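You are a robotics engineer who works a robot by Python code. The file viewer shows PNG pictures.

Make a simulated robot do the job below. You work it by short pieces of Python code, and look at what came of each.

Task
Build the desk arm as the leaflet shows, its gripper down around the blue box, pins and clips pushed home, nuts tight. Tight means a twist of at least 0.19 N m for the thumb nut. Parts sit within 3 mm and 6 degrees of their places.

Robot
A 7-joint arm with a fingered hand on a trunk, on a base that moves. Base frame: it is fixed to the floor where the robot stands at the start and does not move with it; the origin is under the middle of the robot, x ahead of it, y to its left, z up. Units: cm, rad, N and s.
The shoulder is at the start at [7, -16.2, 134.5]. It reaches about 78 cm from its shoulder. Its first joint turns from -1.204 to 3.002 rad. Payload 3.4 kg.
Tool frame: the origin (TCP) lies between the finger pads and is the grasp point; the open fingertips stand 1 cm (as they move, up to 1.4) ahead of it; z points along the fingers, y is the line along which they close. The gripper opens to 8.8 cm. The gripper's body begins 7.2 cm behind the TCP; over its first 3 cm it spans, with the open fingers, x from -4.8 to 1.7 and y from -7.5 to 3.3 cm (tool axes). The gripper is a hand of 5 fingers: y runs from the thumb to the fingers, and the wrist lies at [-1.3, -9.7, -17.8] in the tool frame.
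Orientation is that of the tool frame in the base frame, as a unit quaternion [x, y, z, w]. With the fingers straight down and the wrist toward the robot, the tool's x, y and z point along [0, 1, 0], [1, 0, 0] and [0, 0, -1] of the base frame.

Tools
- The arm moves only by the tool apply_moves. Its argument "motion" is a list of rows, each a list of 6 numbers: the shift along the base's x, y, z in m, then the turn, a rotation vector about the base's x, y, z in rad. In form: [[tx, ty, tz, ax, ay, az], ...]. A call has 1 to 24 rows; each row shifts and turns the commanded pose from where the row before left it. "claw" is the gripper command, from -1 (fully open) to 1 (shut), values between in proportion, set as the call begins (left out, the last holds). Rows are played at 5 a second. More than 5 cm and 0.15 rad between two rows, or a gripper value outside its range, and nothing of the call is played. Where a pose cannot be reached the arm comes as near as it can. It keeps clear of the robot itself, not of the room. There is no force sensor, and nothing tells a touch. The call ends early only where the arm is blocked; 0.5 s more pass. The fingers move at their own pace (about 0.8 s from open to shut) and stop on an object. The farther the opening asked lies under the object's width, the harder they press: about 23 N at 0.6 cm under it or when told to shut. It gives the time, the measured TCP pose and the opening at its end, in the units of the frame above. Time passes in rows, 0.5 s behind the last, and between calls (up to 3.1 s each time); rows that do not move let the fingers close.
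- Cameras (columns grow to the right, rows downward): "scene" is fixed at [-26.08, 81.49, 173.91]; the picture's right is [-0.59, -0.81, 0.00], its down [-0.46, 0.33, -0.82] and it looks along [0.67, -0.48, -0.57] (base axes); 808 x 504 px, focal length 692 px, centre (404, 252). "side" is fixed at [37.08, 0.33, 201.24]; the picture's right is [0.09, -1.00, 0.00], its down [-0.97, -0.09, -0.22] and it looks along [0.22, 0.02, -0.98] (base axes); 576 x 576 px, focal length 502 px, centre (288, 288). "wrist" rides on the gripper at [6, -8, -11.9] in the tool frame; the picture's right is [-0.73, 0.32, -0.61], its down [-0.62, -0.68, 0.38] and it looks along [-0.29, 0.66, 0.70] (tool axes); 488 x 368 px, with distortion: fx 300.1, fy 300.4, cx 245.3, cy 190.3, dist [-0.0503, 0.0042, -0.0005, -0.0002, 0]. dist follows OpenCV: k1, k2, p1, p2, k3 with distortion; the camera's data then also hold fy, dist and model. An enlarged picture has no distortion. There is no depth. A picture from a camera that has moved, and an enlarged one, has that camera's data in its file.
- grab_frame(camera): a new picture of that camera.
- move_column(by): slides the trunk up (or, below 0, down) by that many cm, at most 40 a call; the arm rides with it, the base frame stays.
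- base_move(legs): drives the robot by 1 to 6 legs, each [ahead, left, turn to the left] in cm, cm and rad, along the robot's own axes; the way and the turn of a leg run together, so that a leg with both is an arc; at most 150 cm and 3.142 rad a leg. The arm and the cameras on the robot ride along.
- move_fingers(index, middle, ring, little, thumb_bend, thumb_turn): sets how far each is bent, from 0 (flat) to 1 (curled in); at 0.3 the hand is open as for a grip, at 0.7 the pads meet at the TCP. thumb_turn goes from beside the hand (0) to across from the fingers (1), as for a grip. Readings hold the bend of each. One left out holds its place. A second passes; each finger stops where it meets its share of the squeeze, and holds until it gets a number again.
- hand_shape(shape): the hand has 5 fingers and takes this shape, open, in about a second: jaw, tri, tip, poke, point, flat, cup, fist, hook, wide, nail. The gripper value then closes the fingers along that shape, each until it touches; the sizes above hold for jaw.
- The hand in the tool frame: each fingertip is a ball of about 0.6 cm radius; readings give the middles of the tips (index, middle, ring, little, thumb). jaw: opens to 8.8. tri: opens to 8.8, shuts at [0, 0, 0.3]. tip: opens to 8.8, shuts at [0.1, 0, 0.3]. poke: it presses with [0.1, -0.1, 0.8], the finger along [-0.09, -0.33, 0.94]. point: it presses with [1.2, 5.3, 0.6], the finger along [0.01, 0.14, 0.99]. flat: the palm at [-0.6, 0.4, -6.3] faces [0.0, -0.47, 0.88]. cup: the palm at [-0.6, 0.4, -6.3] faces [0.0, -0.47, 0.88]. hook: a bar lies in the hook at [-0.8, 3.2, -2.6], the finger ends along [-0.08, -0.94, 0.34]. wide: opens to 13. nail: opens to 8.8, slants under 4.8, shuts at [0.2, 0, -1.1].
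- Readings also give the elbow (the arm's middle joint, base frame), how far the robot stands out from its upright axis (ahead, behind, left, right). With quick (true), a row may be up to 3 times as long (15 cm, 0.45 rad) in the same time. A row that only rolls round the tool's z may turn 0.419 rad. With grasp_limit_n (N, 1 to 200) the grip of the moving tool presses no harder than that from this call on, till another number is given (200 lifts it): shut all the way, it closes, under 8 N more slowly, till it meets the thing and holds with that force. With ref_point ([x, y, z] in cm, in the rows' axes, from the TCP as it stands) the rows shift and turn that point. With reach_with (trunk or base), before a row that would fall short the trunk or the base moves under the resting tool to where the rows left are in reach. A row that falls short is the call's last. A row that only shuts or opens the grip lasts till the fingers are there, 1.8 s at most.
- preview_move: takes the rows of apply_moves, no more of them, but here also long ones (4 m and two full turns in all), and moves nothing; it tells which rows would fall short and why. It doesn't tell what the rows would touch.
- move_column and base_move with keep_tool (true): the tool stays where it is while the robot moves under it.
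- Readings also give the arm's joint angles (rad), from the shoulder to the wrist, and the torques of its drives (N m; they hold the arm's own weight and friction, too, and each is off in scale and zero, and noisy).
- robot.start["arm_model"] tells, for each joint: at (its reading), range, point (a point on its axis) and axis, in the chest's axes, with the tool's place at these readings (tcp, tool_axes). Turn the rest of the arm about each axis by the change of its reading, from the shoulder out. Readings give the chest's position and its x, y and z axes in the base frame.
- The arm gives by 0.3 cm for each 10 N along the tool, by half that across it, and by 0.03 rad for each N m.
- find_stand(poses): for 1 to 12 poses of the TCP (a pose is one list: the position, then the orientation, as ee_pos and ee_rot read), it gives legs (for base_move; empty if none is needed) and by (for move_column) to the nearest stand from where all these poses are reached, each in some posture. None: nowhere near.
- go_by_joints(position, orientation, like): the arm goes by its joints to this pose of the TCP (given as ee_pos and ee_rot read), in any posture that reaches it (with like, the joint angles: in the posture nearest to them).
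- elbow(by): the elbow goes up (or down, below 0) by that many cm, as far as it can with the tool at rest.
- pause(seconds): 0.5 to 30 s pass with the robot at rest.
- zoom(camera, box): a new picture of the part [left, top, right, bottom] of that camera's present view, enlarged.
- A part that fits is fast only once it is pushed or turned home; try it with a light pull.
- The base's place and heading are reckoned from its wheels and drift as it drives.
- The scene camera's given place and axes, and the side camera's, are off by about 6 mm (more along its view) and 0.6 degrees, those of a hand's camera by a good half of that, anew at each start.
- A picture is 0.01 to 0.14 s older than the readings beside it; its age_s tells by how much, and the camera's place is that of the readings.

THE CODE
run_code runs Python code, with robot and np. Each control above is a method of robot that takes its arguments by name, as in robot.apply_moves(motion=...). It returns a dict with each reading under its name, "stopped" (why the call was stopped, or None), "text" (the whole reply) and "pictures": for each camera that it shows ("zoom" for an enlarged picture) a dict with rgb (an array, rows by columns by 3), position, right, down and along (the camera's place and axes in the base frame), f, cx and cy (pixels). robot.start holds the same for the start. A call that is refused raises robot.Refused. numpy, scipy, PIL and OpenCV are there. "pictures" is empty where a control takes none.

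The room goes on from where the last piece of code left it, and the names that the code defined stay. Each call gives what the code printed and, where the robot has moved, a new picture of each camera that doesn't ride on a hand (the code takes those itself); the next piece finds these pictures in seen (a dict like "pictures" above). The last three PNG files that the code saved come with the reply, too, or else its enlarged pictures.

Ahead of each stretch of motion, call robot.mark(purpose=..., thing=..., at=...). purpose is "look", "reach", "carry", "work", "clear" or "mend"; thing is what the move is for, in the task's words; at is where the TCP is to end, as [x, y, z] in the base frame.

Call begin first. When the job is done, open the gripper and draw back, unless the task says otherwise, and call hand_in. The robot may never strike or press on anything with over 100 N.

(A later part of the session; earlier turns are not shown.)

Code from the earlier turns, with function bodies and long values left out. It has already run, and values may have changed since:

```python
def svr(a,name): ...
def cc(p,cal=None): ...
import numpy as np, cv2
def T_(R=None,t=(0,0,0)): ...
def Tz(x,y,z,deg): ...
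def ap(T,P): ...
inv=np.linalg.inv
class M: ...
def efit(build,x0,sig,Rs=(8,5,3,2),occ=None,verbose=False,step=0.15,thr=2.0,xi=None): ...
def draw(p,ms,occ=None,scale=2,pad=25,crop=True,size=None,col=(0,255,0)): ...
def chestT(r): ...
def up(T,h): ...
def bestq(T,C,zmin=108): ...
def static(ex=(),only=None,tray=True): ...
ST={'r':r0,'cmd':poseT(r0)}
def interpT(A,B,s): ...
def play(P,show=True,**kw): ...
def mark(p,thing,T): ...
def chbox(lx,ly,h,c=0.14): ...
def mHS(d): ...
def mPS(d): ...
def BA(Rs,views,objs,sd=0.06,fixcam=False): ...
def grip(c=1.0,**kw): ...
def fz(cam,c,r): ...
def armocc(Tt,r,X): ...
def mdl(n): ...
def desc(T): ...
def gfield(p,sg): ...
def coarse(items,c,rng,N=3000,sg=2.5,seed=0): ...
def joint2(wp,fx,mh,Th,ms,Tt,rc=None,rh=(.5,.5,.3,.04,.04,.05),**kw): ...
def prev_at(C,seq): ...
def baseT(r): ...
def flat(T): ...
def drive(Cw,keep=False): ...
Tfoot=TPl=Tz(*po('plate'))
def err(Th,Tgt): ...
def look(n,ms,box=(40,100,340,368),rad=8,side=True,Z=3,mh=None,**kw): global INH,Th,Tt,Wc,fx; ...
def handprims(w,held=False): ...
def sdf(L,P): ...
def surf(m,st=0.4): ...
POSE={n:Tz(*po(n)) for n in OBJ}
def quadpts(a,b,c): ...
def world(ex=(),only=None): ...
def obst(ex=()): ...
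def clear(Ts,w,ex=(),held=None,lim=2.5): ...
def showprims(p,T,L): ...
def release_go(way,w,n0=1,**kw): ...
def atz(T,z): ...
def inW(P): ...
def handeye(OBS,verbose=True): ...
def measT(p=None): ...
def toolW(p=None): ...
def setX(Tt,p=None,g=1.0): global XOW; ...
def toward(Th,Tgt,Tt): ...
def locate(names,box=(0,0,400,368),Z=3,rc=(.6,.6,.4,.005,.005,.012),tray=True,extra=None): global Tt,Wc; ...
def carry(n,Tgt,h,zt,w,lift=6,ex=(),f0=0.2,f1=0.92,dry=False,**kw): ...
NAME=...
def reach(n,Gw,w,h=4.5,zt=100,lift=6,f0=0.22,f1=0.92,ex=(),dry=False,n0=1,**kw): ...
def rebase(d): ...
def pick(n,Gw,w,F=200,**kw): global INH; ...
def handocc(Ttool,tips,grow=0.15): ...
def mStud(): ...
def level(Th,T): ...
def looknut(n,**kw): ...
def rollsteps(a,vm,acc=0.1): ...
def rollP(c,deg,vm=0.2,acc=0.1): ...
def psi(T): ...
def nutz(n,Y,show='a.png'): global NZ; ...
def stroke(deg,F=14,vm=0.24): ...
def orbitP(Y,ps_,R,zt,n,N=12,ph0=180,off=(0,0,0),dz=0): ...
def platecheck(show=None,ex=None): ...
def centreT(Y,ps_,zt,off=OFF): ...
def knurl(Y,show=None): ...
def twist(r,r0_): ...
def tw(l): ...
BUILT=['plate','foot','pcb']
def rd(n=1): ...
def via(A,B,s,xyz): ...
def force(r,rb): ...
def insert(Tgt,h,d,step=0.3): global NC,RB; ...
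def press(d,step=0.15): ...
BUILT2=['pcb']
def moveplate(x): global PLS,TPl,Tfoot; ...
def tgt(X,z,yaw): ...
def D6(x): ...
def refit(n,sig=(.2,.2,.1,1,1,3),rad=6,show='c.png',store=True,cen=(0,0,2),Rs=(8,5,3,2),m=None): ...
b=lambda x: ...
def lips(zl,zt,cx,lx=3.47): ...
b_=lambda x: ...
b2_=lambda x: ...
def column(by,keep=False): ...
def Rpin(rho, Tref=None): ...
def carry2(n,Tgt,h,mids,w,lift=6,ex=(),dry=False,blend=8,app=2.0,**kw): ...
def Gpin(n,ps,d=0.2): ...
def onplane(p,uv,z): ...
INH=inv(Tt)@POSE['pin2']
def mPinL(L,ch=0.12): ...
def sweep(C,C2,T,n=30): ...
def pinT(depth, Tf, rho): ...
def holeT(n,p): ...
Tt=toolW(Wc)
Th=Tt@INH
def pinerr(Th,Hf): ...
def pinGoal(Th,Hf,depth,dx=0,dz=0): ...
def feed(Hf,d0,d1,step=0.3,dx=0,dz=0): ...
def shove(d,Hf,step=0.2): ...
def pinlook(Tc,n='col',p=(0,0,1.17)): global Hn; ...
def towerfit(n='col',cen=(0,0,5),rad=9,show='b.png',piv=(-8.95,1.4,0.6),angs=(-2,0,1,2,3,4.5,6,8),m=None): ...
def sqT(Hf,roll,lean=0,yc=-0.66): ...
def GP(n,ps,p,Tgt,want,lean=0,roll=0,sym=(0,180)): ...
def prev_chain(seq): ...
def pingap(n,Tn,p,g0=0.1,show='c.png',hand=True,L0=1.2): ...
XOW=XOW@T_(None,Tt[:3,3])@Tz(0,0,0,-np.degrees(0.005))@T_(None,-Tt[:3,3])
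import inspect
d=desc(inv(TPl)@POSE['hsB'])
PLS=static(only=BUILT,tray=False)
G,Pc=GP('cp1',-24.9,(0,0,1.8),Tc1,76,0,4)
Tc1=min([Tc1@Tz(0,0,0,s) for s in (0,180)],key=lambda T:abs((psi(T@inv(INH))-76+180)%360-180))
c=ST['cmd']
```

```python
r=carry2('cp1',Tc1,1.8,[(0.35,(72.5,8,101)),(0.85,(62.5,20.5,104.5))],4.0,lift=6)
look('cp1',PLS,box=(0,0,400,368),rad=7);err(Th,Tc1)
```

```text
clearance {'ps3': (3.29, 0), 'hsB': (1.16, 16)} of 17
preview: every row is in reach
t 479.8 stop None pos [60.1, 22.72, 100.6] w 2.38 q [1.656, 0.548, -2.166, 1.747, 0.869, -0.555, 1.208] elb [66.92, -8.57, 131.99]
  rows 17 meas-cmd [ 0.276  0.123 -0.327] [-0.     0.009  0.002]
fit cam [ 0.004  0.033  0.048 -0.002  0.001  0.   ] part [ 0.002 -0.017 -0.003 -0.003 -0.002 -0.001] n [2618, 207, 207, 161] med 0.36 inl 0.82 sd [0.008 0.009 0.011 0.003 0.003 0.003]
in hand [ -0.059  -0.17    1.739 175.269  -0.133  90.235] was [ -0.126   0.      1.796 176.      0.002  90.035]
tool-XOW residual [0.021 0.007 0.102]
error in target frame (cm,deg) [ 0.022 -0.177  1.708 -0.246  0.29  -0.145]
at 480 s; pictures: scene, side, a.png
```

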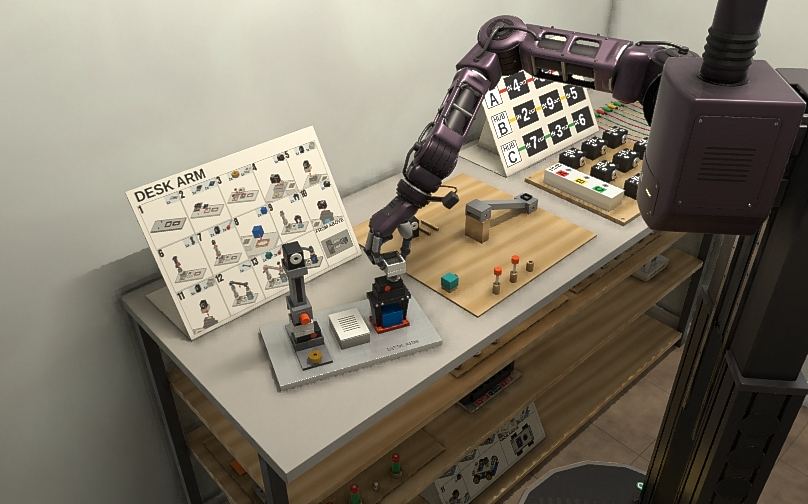

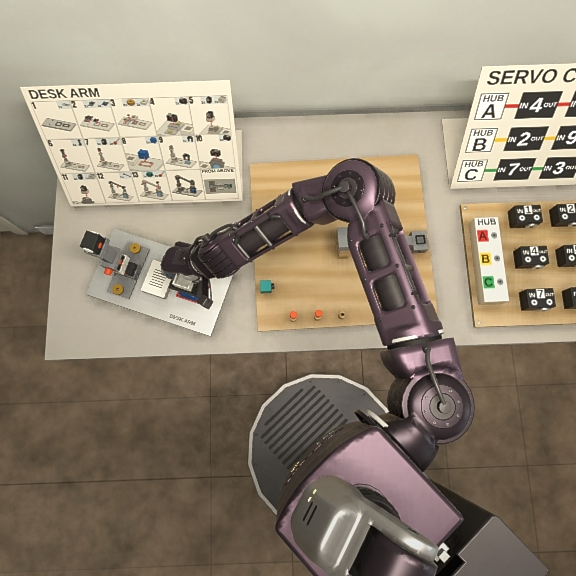

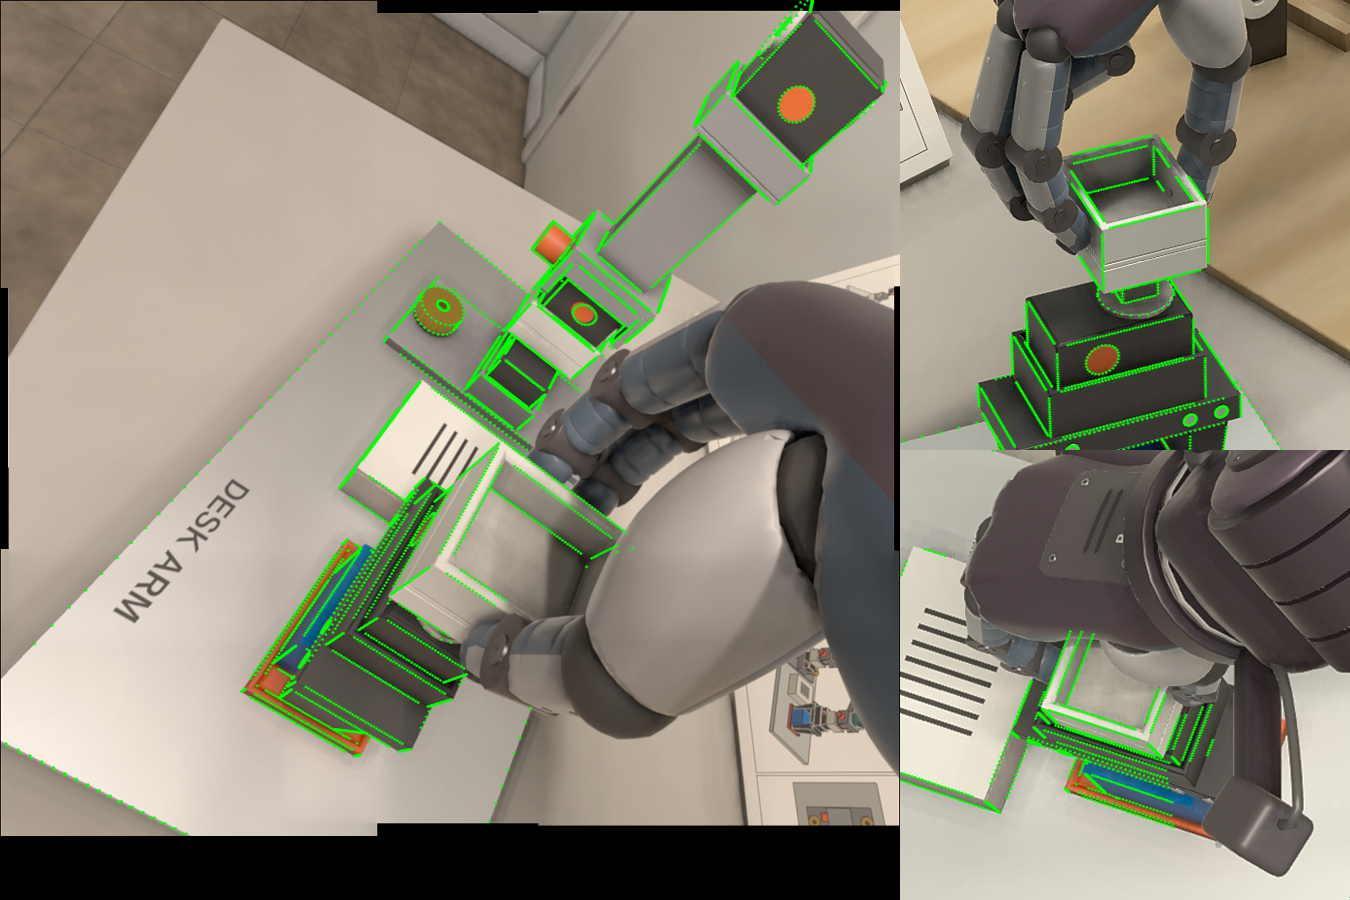

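```python
mark('work',NAME['cp1'],toward(Th,Tc1,Tt))
N=toward(Th,up(Tc1,1.0),Tt)
r=play([interpT(ST['cmd'],N,.6),N])
look('cp1',PLS,box=(0,0,400,368),rad=7,rh=(.1,.1,.1,.01,.01,.01));err(Th,Tc1)
```

```text
t 480.7 stop None pos [59.97, 22.6, 99.96] w 2.38 q [1.637, 0.55, -2.159, 1.747, 0.843, -0.56, 1.222] elb [66.96, -8.66, 131.69]
  rows 2 meas-cmd [ 0.317 -0.01  -0.259] [-0.006  0.006 -0.002]
fit cam [-0.037  0.006  0.013 -0.    -0.002 -0.002] part [ 0.023 -0.001 -0.021 -0.005  0.003  0.003] n [2484, 202, 207, 165] med 0.30 inl 0.85 sd [0.008 0.008 0.011 0.003 0.003 0.003]
in hand [ -0.034  -0.162   1.778 175.492  -0.243  90.595] was [ -0.059  -0.17    1.739 175.269  -0.133  90.235]
tool-XOW residual [-0.058  0.067  0.131]
error in target frame (cm,deg) [-0.072 -0.017  1.067 -0.095  0.253 -0.608]
at 481 s; pictures: scene, side, a.png
```

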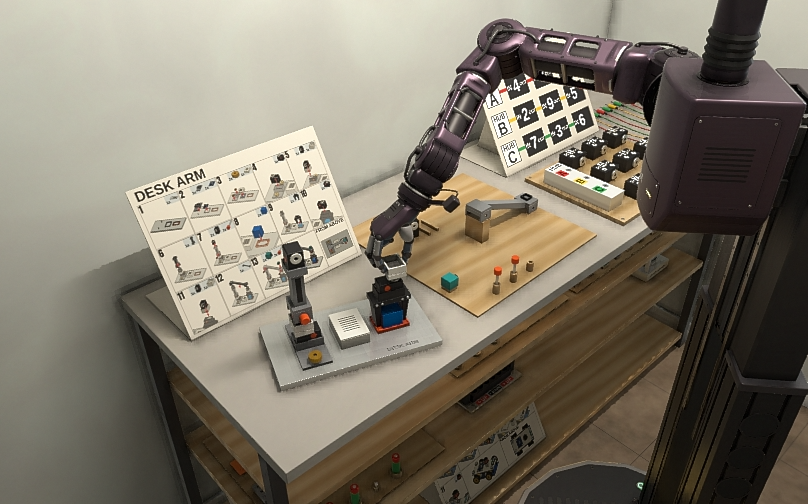

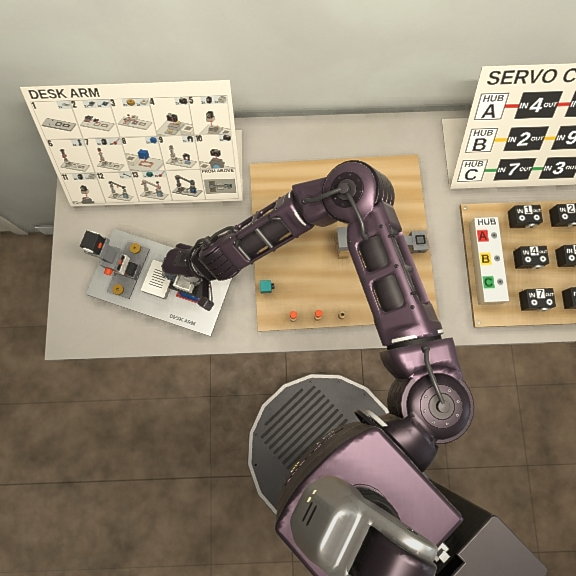

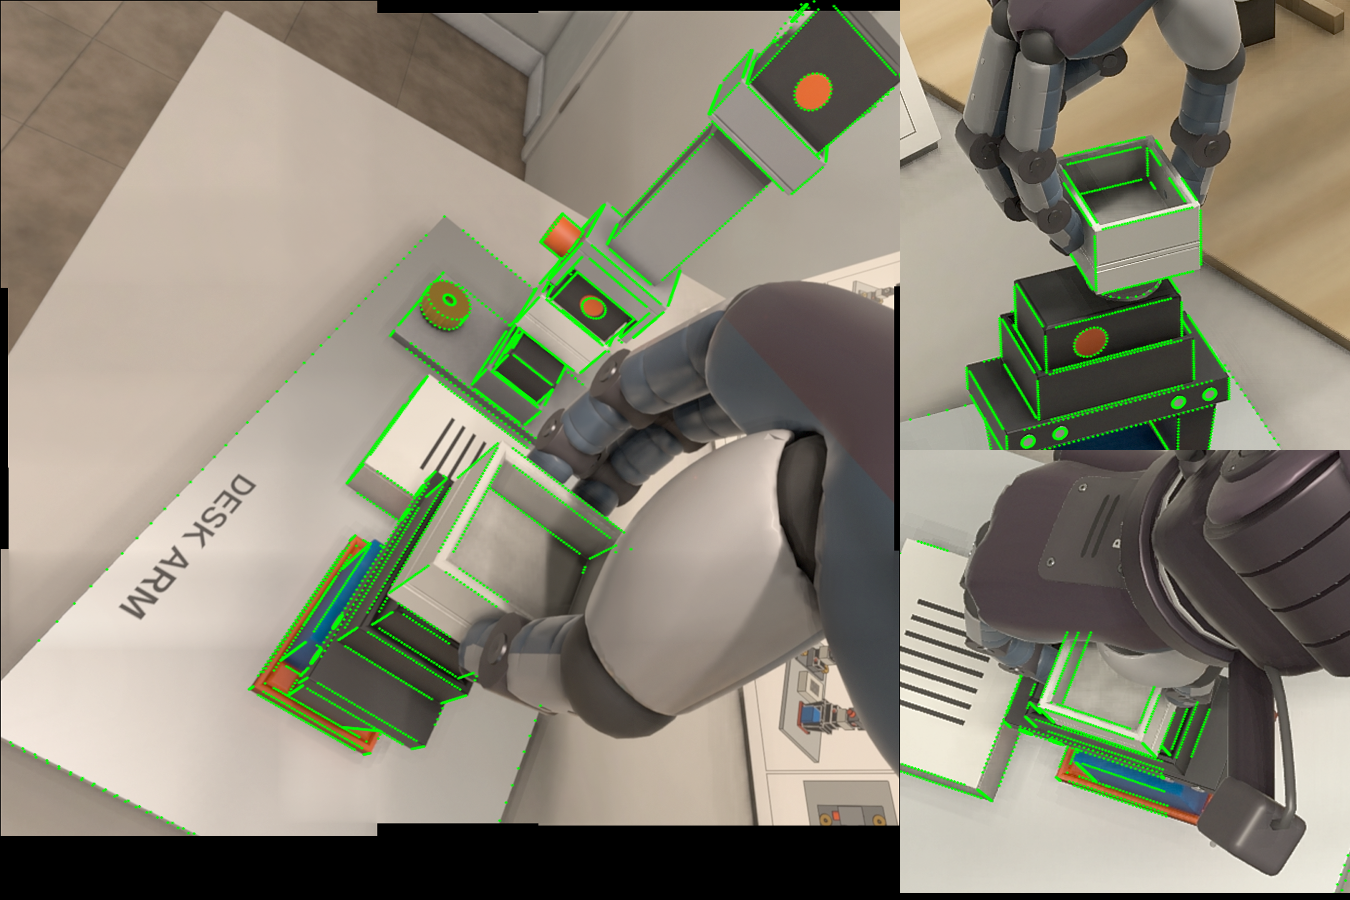

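```python
r=insert(Tc1,0.9,0.25,step=0.25)
look('cp1',PLS,box=(0,0,400,368),rad=7,rh=(.1,.1,.1,.01,.01,.01));err(Th,Tc1)
```

```text
t 482.4 stop None pos [59.91, 22.65, 98.96] w 2.38 q [1.597, 0.548, -2.147, 1.724, 0.801, -0.548, 1.227] elb [66.82, -8.84, 130.36]
  rows 7 meas-cmd [ 0.257 -0.027  0.057] [ 0.001  0.002 -0.004]
force on things (N) [-1.1  0.4 -5. ] moment [-0.08 -0.06 -0.04]
fit cam [-0.022  0.018  0.008 -0.002 -0.    -0.002] part [ 0.013 -0.009 -0.009 -0.002  0.002  0.   ] n [2365, 210, 216, 162] med 0.34 inl 0.86 sd [0.007 0.008 0.01  0.003 0.003 0.002]
in hand [  0.048  -0.169   1.741 175.035  -0.347  90.632] was [ -0.034  -0.162   1.778 175.492  -0.243  90.595]
tool-XOW residual [0.078 0.048 0.12 ]
error in target frame (cm,deg) [-0.001  0.029 -0.013 -0.622 -0.221 -0.076]
at 482 s; pictures: scene, side, a.png
```

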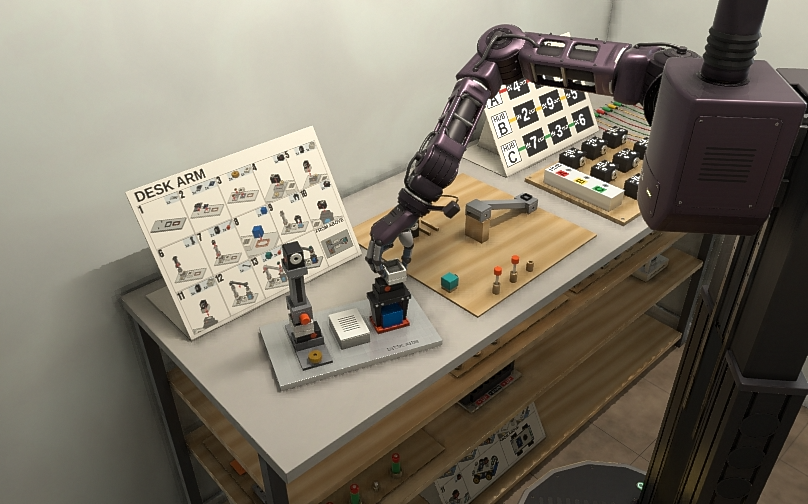

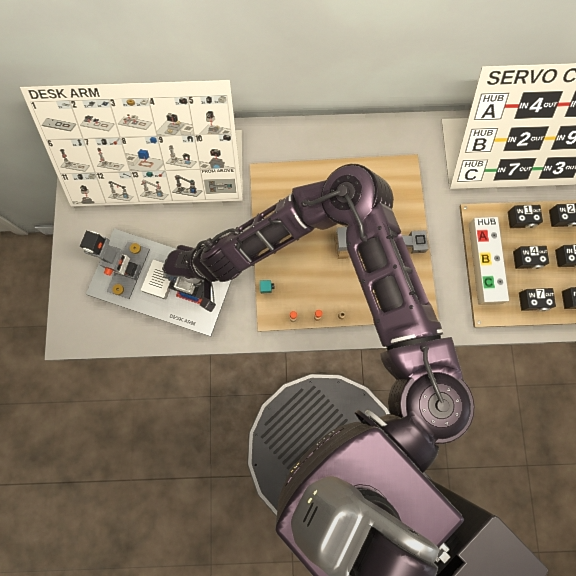

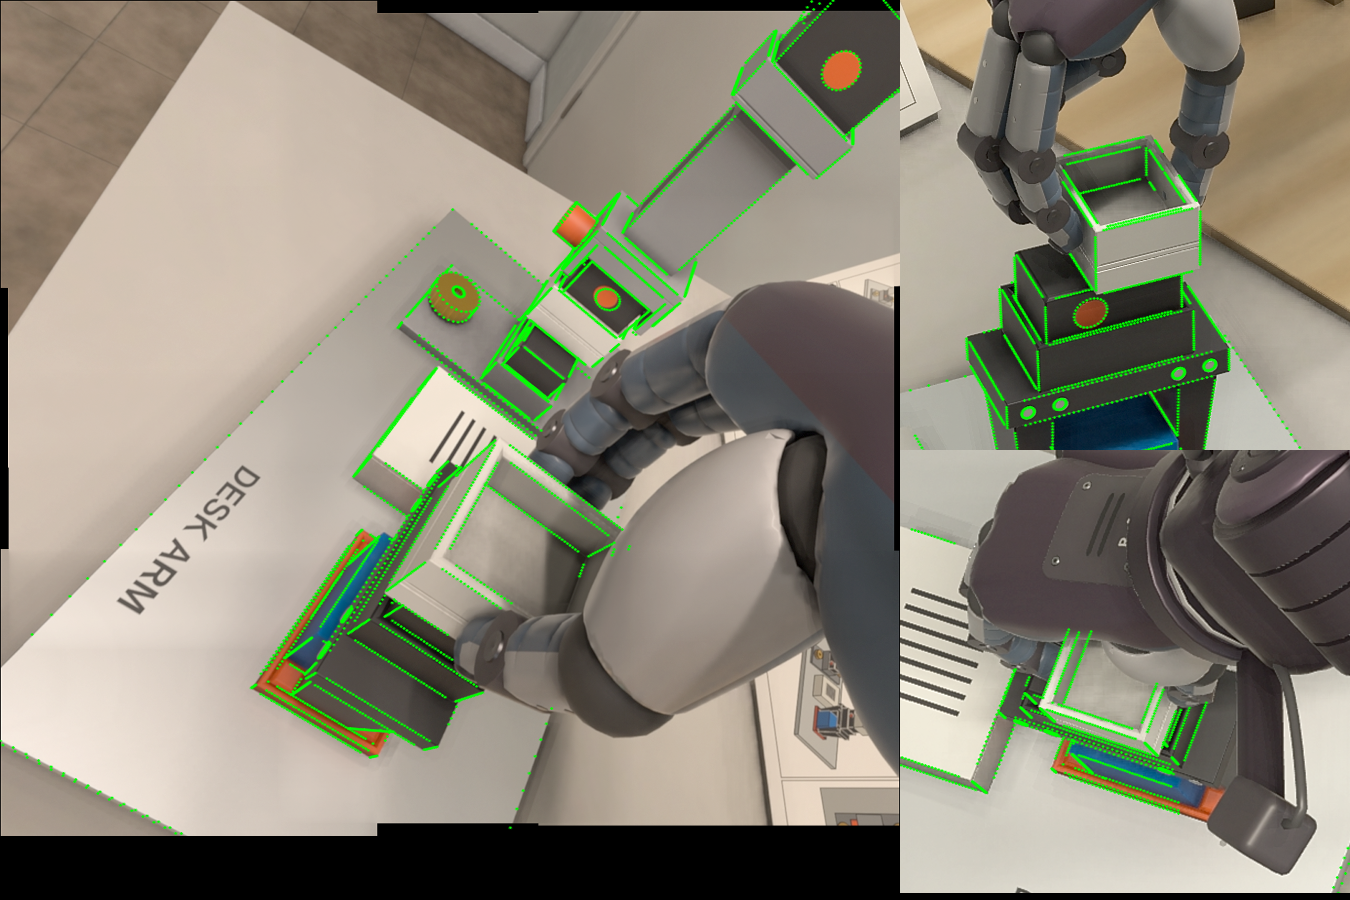

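```python
r=press(0.9)
look('cp1',PLS,box=(0,0,400,368),rad=7,rh=(.1,.1,.1,.01,.01,.01));err(Th,Tc1)
```

```text
t 483.8 stop None pos [59.92, 22.78, 98.77] w 2.41 q [1.59, 0.546, -2.142, 1.717, 0.794, -0.548, 1.227] elb [66.75, -8.57, 130.3]
  rows 5 meas-cmd [0.267 0.103 0.517] [ 0.003  0.002 -0.004]
force on things (N) [ -1.6   2.  -16.1] moment [-0.07 -0.17 -0.13]
fit cam [-0.052 -0.001 -0.011  0.001 -0.003 -0.002] part [ 0.029  0.003 -0.007 -0.004  0.003  0.004] n [2305, 209, 213, 163] med 0.36 inl 0.84 sd [0.007 0.008 0.01  0.003 0.003 0.002]
in hand [  0.045  -0.196   1.651 174.649  -0.409  90.713] was [  0.048  -0.169   1.741 175.035  -0.347  90.632]
tool-XOW residual [0.066 0.001 0.156]
error in target frame (cm,deg) [-0.004  0.091 -0.021 -1.019 -0.366 -0.109]
at 484 s; pictures: scene, side, a.png
```

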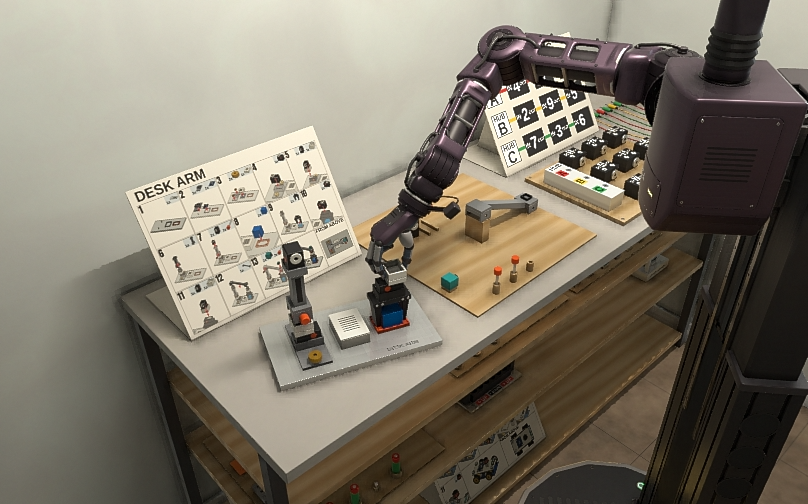

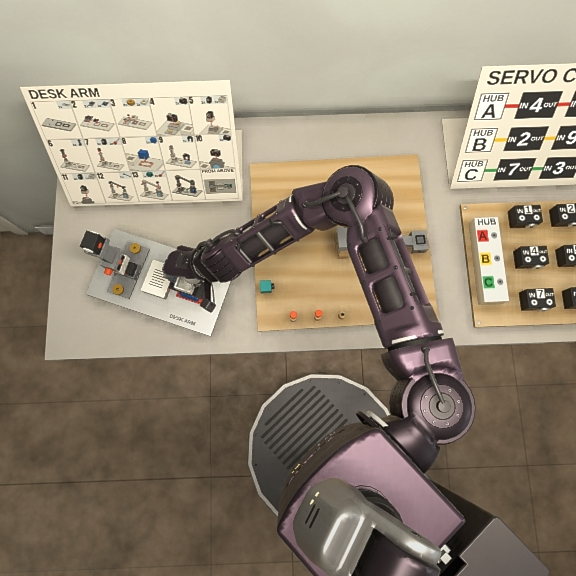

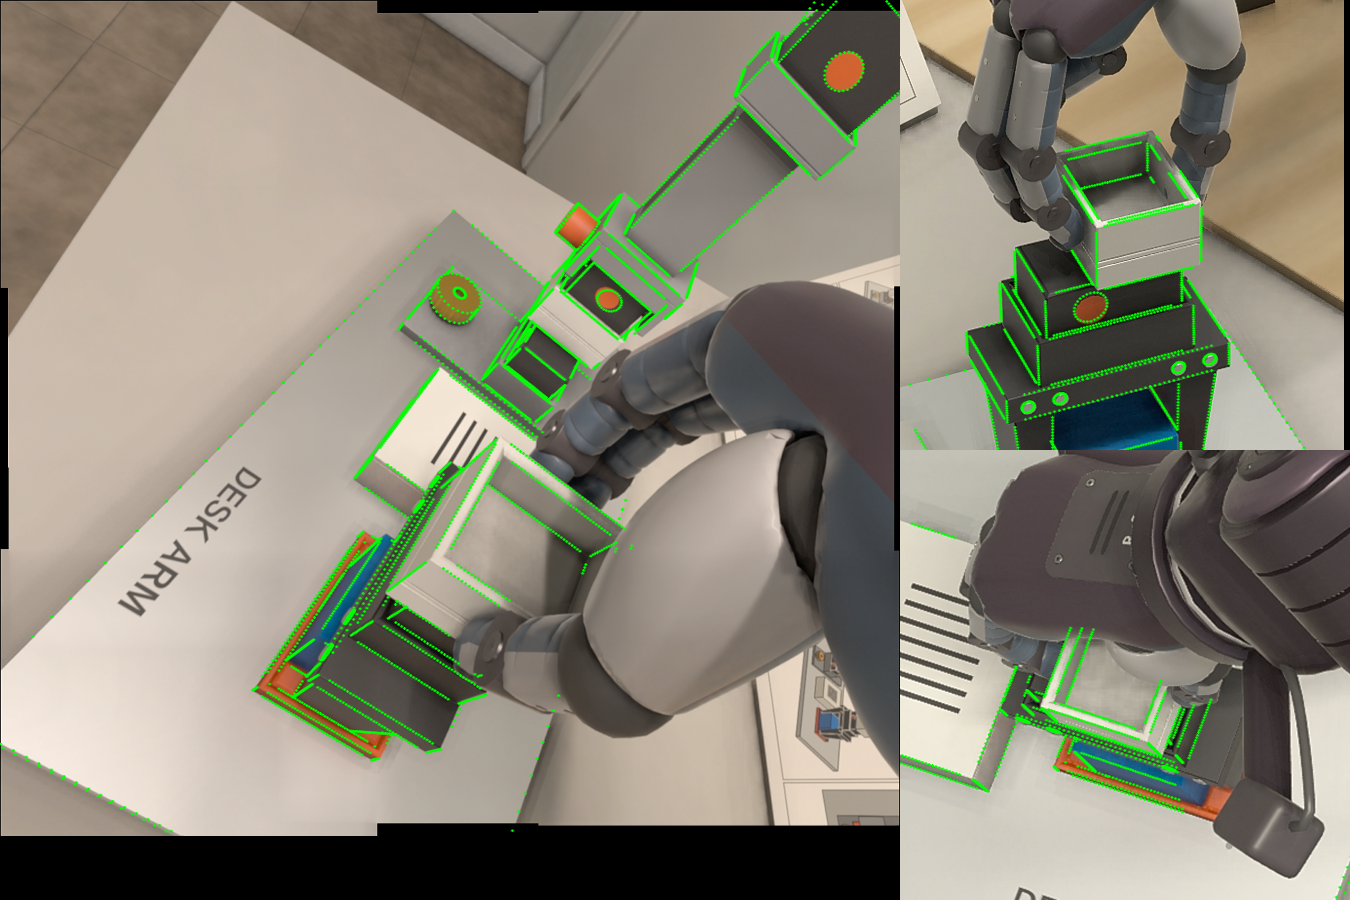

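```python
r=press(-0.65,step=0.4)
ms=static(only=[b_ for b_ in BUILT if b_!='hsB'],tray=False)
look('cp1',ms,box=(0,0,400,368),rad=7,rh=(.1,.1,.1,.01,.01,.01));err(Th,Tc1)
POSE['cp1']=Th.copy()
T0=POSE['hsB'].copy()
def zscan(n,T0,zs,occn=()):
    ps=[cc(fz('scene',ap(T0,(0,0,2)),5))]
    o=M().add(armocc(toolW(),ST['r'],XOW)).add(world(only=[b_ for b_ in BUILT+BUILT2+list(occn) if b_!=n]));m=mdl(n)
    for z in zs:
        bb=lambda x:[(p,m.moved(up(T0,z)@D6(x)),o) for p in ps]
        x,i=efit(bb,np.zeros(6),(.08,.08,.15,.5,.5,.5),Rs=(5,3,2));print(z,'->',round(z+x[2],3),x.round(2),i['n'],round(i['inl'],2))
    return ps,m,o
ps,m,o=zscan('hsB',T0,(0,0.2,0.4),['cp1'])
svr(np.hstack([draw(ps[0],m.moved(T0),occ=o,crop=False,size=700)]),'b.png')
```

```text
t 484.8 stop None pos [60.0, 22.5, 99.5] w 2.35 q [1.613, 0.553, -2.143, 1.737, 0.822, -0.559, 1.215] elb [66.98, -8.62, 130.88]
  rows 4 meas-cmd [ 0.347 -0.177 -0.303] [-0.001  0.001 -0.006]
force on things (N) [-0.4 -2.2  3.1] moment [-0.03 -0.   -0.  ]
fit cam [-0.107  0.002  0.023 -0.    -0.003 -0.005] part [ 0.063  0.005 -0.039  0.002  0.009  0.001] n [2259, 210, 202, 171] med 0.30 inl 0.87 sd [0.007 0.008 0.011 0.003 0.003 0.002]
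in hand [  0.072  -0.161   1.807 175.239   0.151  91.16 ] was [  0.045  -0.196   1.651 174.649  -0.409  90.713]
tool-XOW residual [0.014 0.139 0.167]
error in target frame (cm,deg) [ 0.017  0.108  0.527 -0.468 -0.578 -0.657]
0 -> 0.009 [ 0.01  0.    0.01 -0.01  0.04  0.13] [54] 0.78
0.2 -> 0.222 [0.01 0.01 0.02 0.07 0.32 0.11] [87] 0.71
0.4 -> 0.425 [ 0.    0.01  0.03  0.   -0.   -0.26] [102] 0.84
at 485 s; pictures: scene, side, a.png, b.png
```

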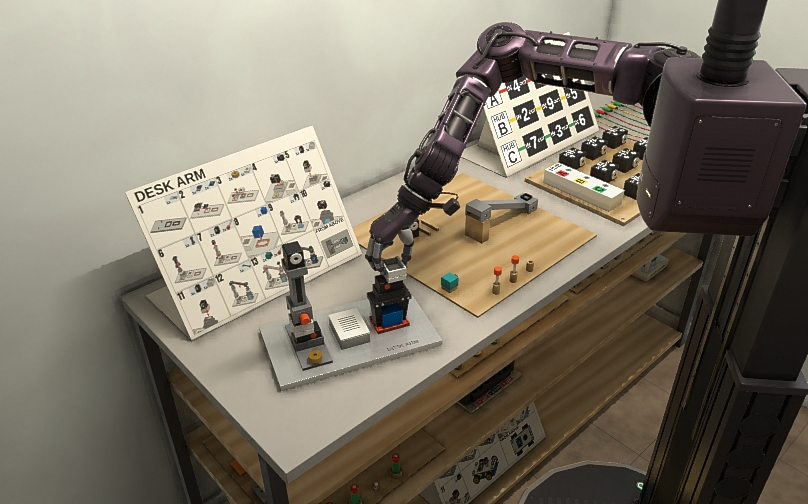

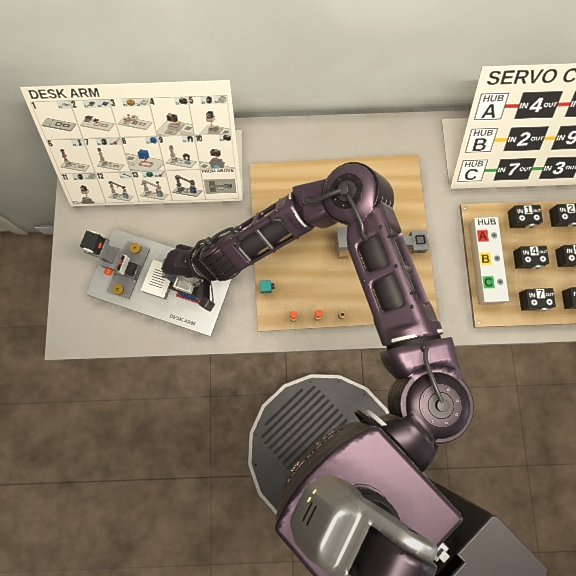

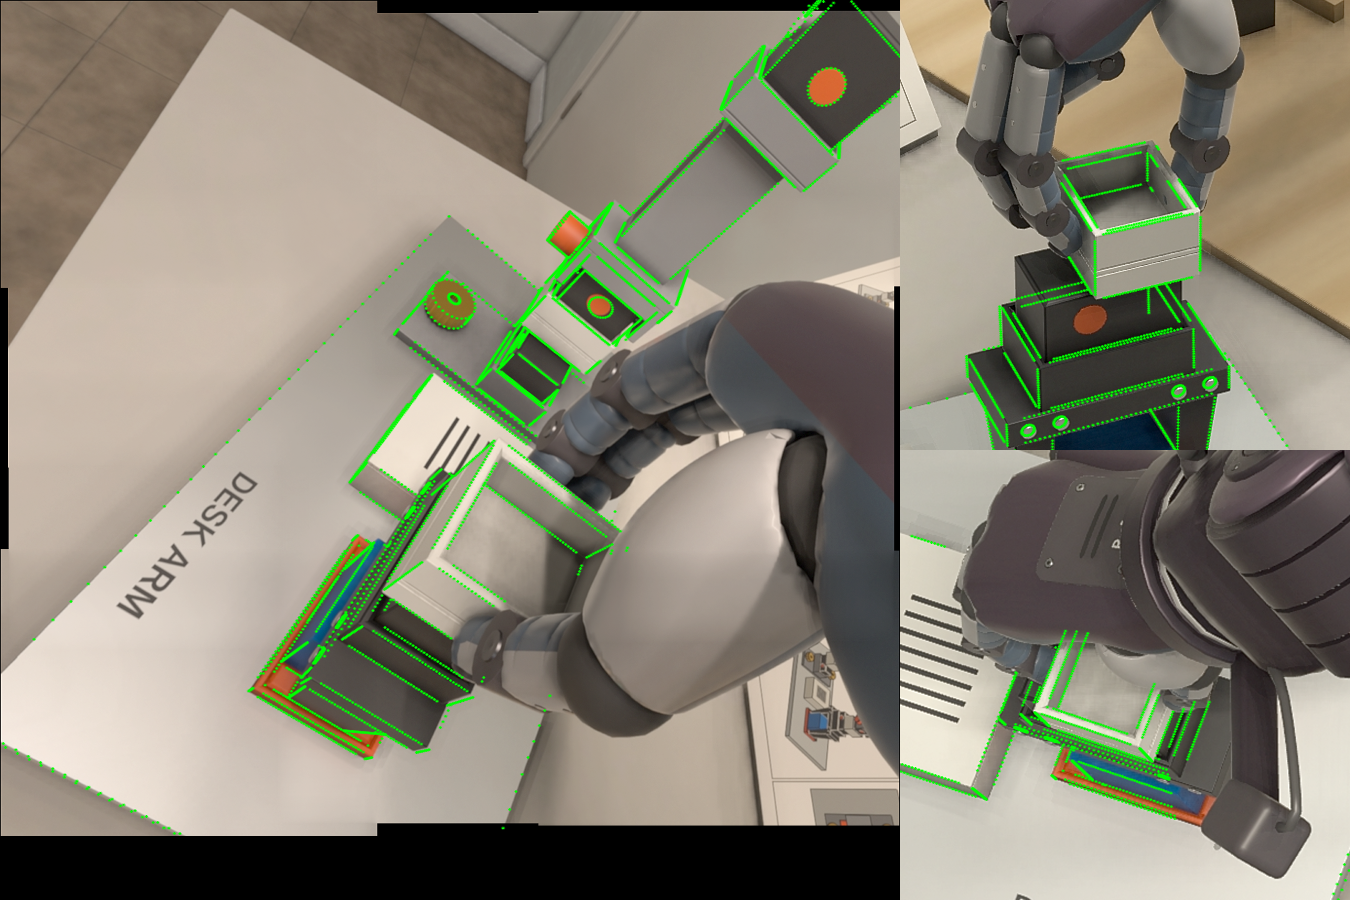

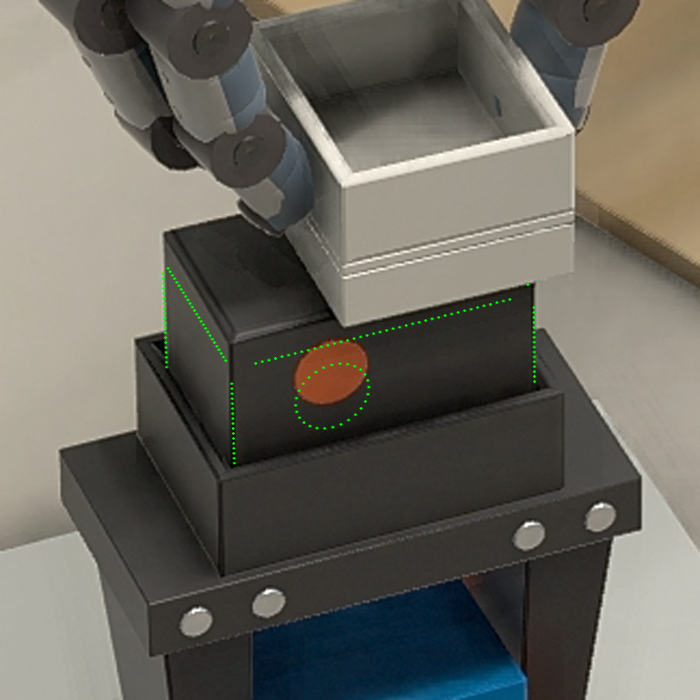

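```python
Tc1=T_(Tc1[:3,:3],ap(TPl,(9.06,-0.06,10.85)))
r=insert(Tc1,0.3,0.15,step=0.25)
look('cp1',PLS,box=(0,0,400,368),rad=7,rh=(.1,.1,.1,.01,.01,.01));err(Th,Tc1)
POSE['cp1']=Th.copy()
print(desc(POSE['ps3']),desc(inv(TPl)@POSE['ps2']),desc(inv(TPl)@POSE['ps1']))
Tp3=Tc1@Tz(0,0,1.07,0)
C=inv(XOW)@chestT(ST['r'])
for lean,roll in [(0,0),(0,5),(0,9)]:
    G,Pc=GP('ps3',83.6,(0,0,3.85),Tp3,76,lean,roll)
    print(lean,roll,psi(G),psi(Pc),bestq(G,C,88)[:2],bestq(Pc,C,88)[:2])
```

```text
t 486.0 stop None pos [60.17, 22.64, 98.95] w 2.38 q [1.607, 0.55, -2.157, 1.712, 0.848, -0.52, 1.18] elb [66.71, -8.46, 130.79]
  rows 4 meas-cmd [ 0.366 -0.006 -0.158] [ 0.003  0.004 -0.001]
force on things (N) [ 0.3 -0.  -1.7] moment [0.03 0.08 0.04]
fit cam [-0.031  0.     0.008  0.    -0.001 -0.001] part [ 0.029  0.001 -0.009 -0.001  0.     0.001] n [2338, 211, 213, 175] med 0.31 inl 0.88 sd [0.007 0.008 0.01  0.003 0.003 0.003]
in hand [  0.1    -0.142   1.763 174.84   -0.01   91.825] was [  0.072  -0.161   1.807 175.239   0.151  91.16 ]
tool-XOW residual [-0.042  0.075  0.047]
error in target frame (cm,deg) [ 0.013 -0.002  0.02  -0.276  0.02  -0.492]
[ 83.173   2.491  85.73    0.      0.    -96.378] [-8.911  0.141  5.335  0.035 -0.007  2.417] [  -8.918    0.02    17.564   -0.068    0.193 -179.029]
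0 0 83.6 76.70315702981387 (np.float64(0.8167550490060278), array([ 1.108,  0.989, -1.749,  1.025, -0.748,  0.513,  1.979])) (np.float64(0.6102320361313383), array([ 1.531,  0.612, -1.912,  1.811,  0.855, -0.803,  1.053]))
0 5 83.6 76.70315702981387 (np.float64(0.7660871686290371), array([ 1.098,  0.943, -1.734,  0.894, -0.63 ,  0.648,  1.904])) (np.float64(0.6478593199798279), array([ 1.459,  0.655, -1.815,  1.784,  0.937, -0.766,  0.951]))
0 9 83.6 76.70315702981387 (np.float64(0.6613213081616185), array([ 1.131,  0.888, -1.835,  0.765, -0.448,  0.752,  1.818])) (np.float64(0.7184295262661284), array([ 1.457,  0.673, -1.818,  1.759,  1.018, -0.695,  0.906]))
at 486 s; pictures: scene, side, a.png
```

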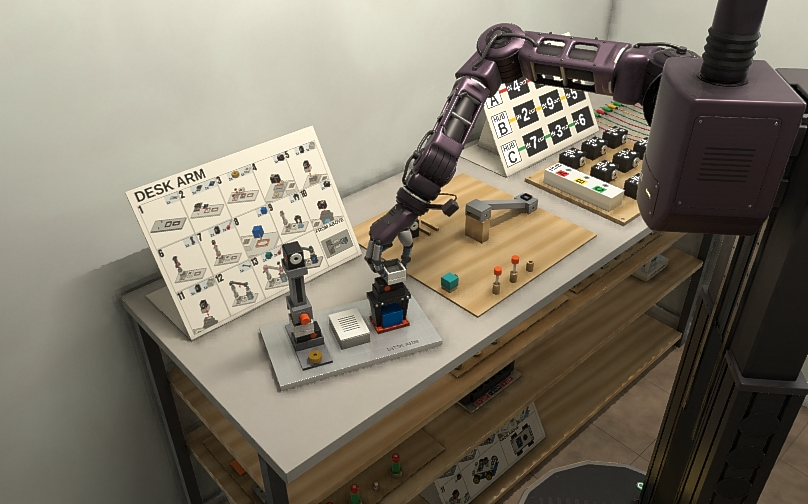

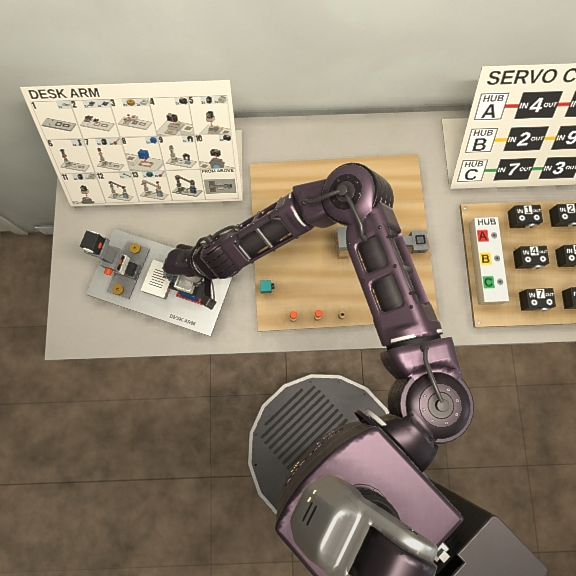

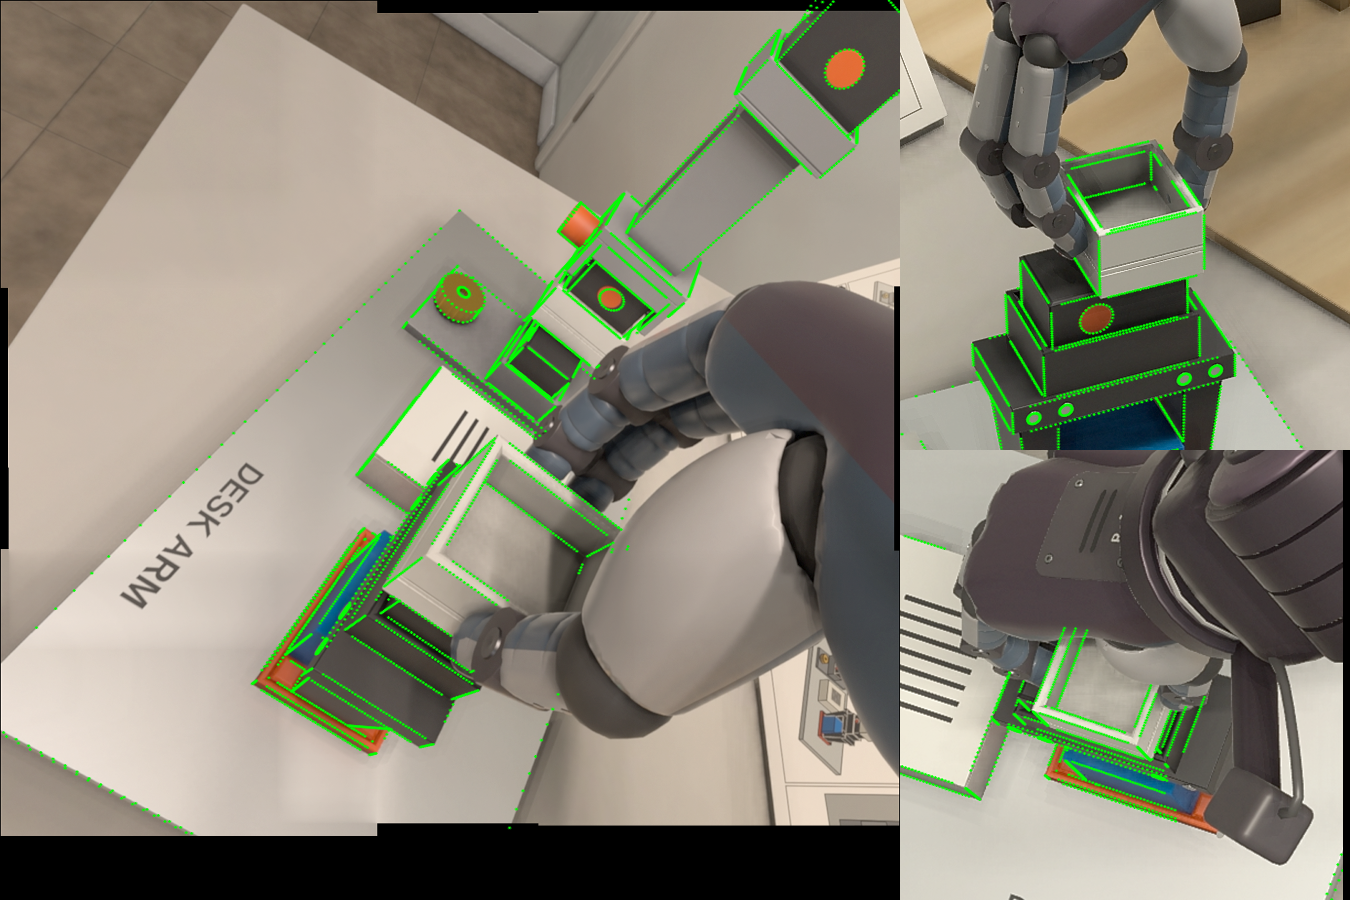

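```python
BUILT.append('cp1')
G,Pc=GP('ps3',83.6,(0,0,3.85),Tp3,76,0,0)
clear([G],4.6,['ps3'])
r=reach('ps3',G,5.0,h=3.5,zt=103,lift=4.0,f0=0.2,f1=0.85,ex=['cp1','hsB'],n0=2)
locate(['ps3'])
T=refit('gr',sig=(.2,.2,.05,.5,.5,2),cen=(0,0,5),rad=8,show=None)
T=refit('hsB',sig=(.2,.2,.1,1,1,2),cen=(0,0,2),rad=5,show=None)
T=refit('cp1',sig=(.2,.2,.1,1,1,2),cen=(0,0,0),rad=5)
```

```text
clearance {} of 1
clearance {'ps3': (2.31, 11)} of 12
preview: every row is in reach
t 489.8 stop None pos [83.79, 0.74, 92.87] w 4.9 q [1.225, 1.052, -1.815, 1.138, 2.302, -0.524, -1.026] elb [67.56, -24.44, 124.71]
  rows 14 meas-cmd [ 0.37  -0.256 -0.141] [-0.     0.006 -0.003]
fit cam [ 0.008  0.015 -0.039  0.002  0.     0.003] part [0. 0. 0. 0. 0. 0.] n [298] med 0.28 inl 0.93 sd [0. 0. 0. 0. 0. 0.]
tool [  83.543    2.355   93.024 -179.953   -0.309  173.569] resid [-0.022 -0.009  0.049 -0.022  0.026  0.167]
gr shift [0.    0.001 0.002 0.037 0.011 0.025] sd [0.011 0.016 0.009 0.132 0.086 0.113] [656, 505] 0.79 in plate [   8.145   -0.037    0.014    0.025    0.298 -179.997]
hsB shift [ 0.015  0.043 -0.067 -0.529 -0.392 -0.459] sd [0.033 0.036 0.032 0.722 0.634 0.426] [91, 46] 0.88 in plate [ 8.178 -0.053  7.177 -0.529 -0.392 -0.288]
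cp1 shift [-0.016 -0.002 -0.    -0.128 -0.029  0.178] sd [0.008 0.009 0.008 0.21  0.234 0.188] [308, 322] 0.92 in plate [  9.062  -0.056  10.87   -0.404  -0.008 179.857]
at 490 s; pictures: scene, side, a.png, c.png
```

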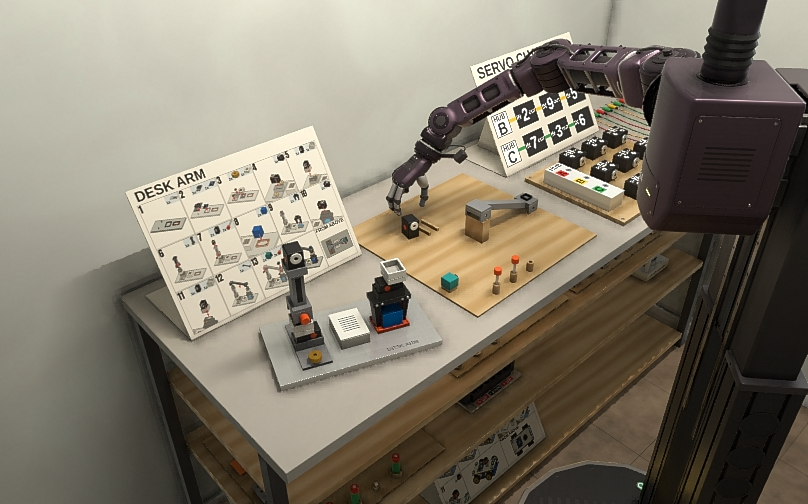

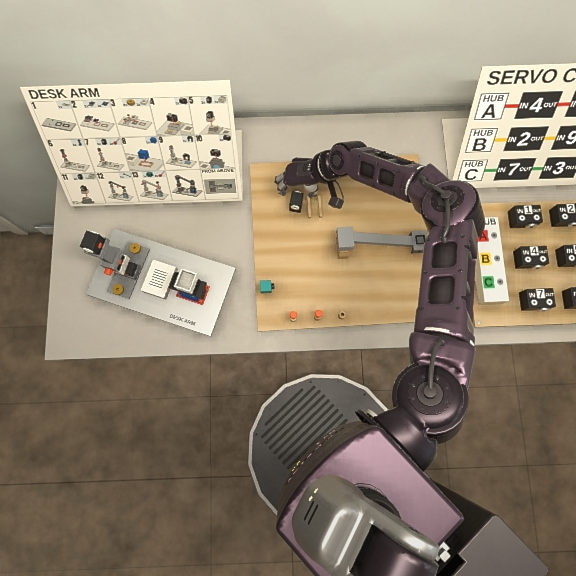

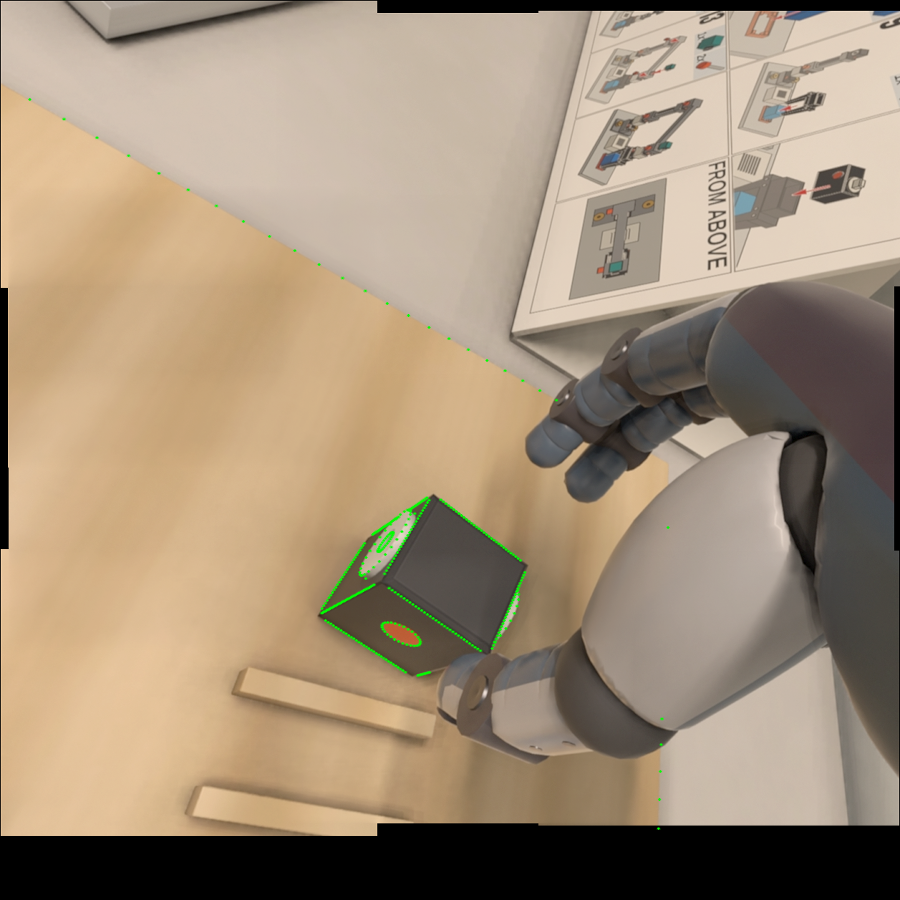

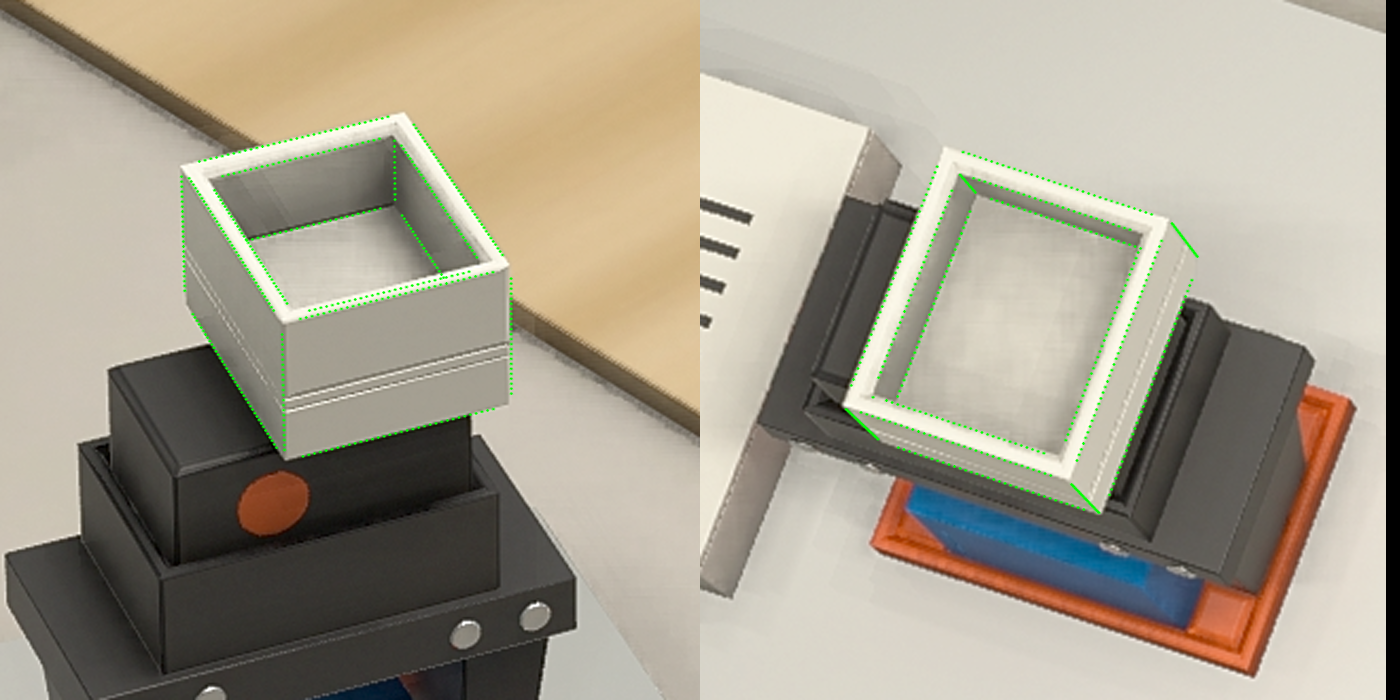

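```python
POSE['hsB']=TPl@Tz(8.165,-0.06,7.23,-0.1);POSE['cp1']=TPl@Tz(9.062,-0.056,10.865,179.86);PLS=static(only=BUILT,tray=False)
Tp3=POSE['cp1']@Tz(0,0,1.07,0)
G,Pc=GP('ps3',83.6,(0,0,3.85),Tp3,76,0,0)
mark('reach',NAME['ps3'],XOW@G)
r=pick('ps3',G,4.6)
Tp3=min([Tp3@Tz(0,0,0,s) for s in (0,180)],key=lambda T:abs((psi(T@inv(INH))-76+180)%360-180))
print(desc(inv(TPl)@Tp3),psi(Tp3@inv(INH)))
print(carry2('ps3',Tp3,2.2,[(0.35,(77,7,103)),(0.85,(63,20,108.5))],2.5,lift=6,dry=True))
print([ (j['range']) for j in robot.start['arm_model']['joints']] if 'joints' in robot.start['arm_model'] else robot.start['arm_model'].keys())
```

```text
preview: every row is in reach
t 490.8 stop None pos [83.32, 0.84, 89.41] w 4.47 q [1.098, 0.991, -1.731, 1.038, 2.356, -0.51, -1.129] elb [67.45, -23.3, 122.16]
  rows 3 meas-cmd [ 0.266 -0.3   -0.157] [-0.001  0.012 -0.001]
t 492.5 stop None pos [83.32, 0.8, 89.42] w 2.02 q [1.1, 0.993, -1.733, 1.04, 2.356, -0.51, -1.129] elb [66.97, -23.26, 122.46]
  tips [[0.72, 1.68, 0.27], [-0.75, 1.5, 0.22], [-2.06, -0.65, -4.93], [-3.08, -0.72, -5.53], [0.0, -1.85, 0.13]]
[ 9.062 -0.056 11.935  0.     0.    -0.14 ] 76.39211414237762
clearance {'cp1': (0.87, 12), 'hsB': (2.63, 12)} of 13
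preview: every row is in reach
True
dict_keys(['at', 'range', 'point', 'axis', 'slides', 'tcp', 'tool_axes'])
at 493 s; pictures: scene, side
```

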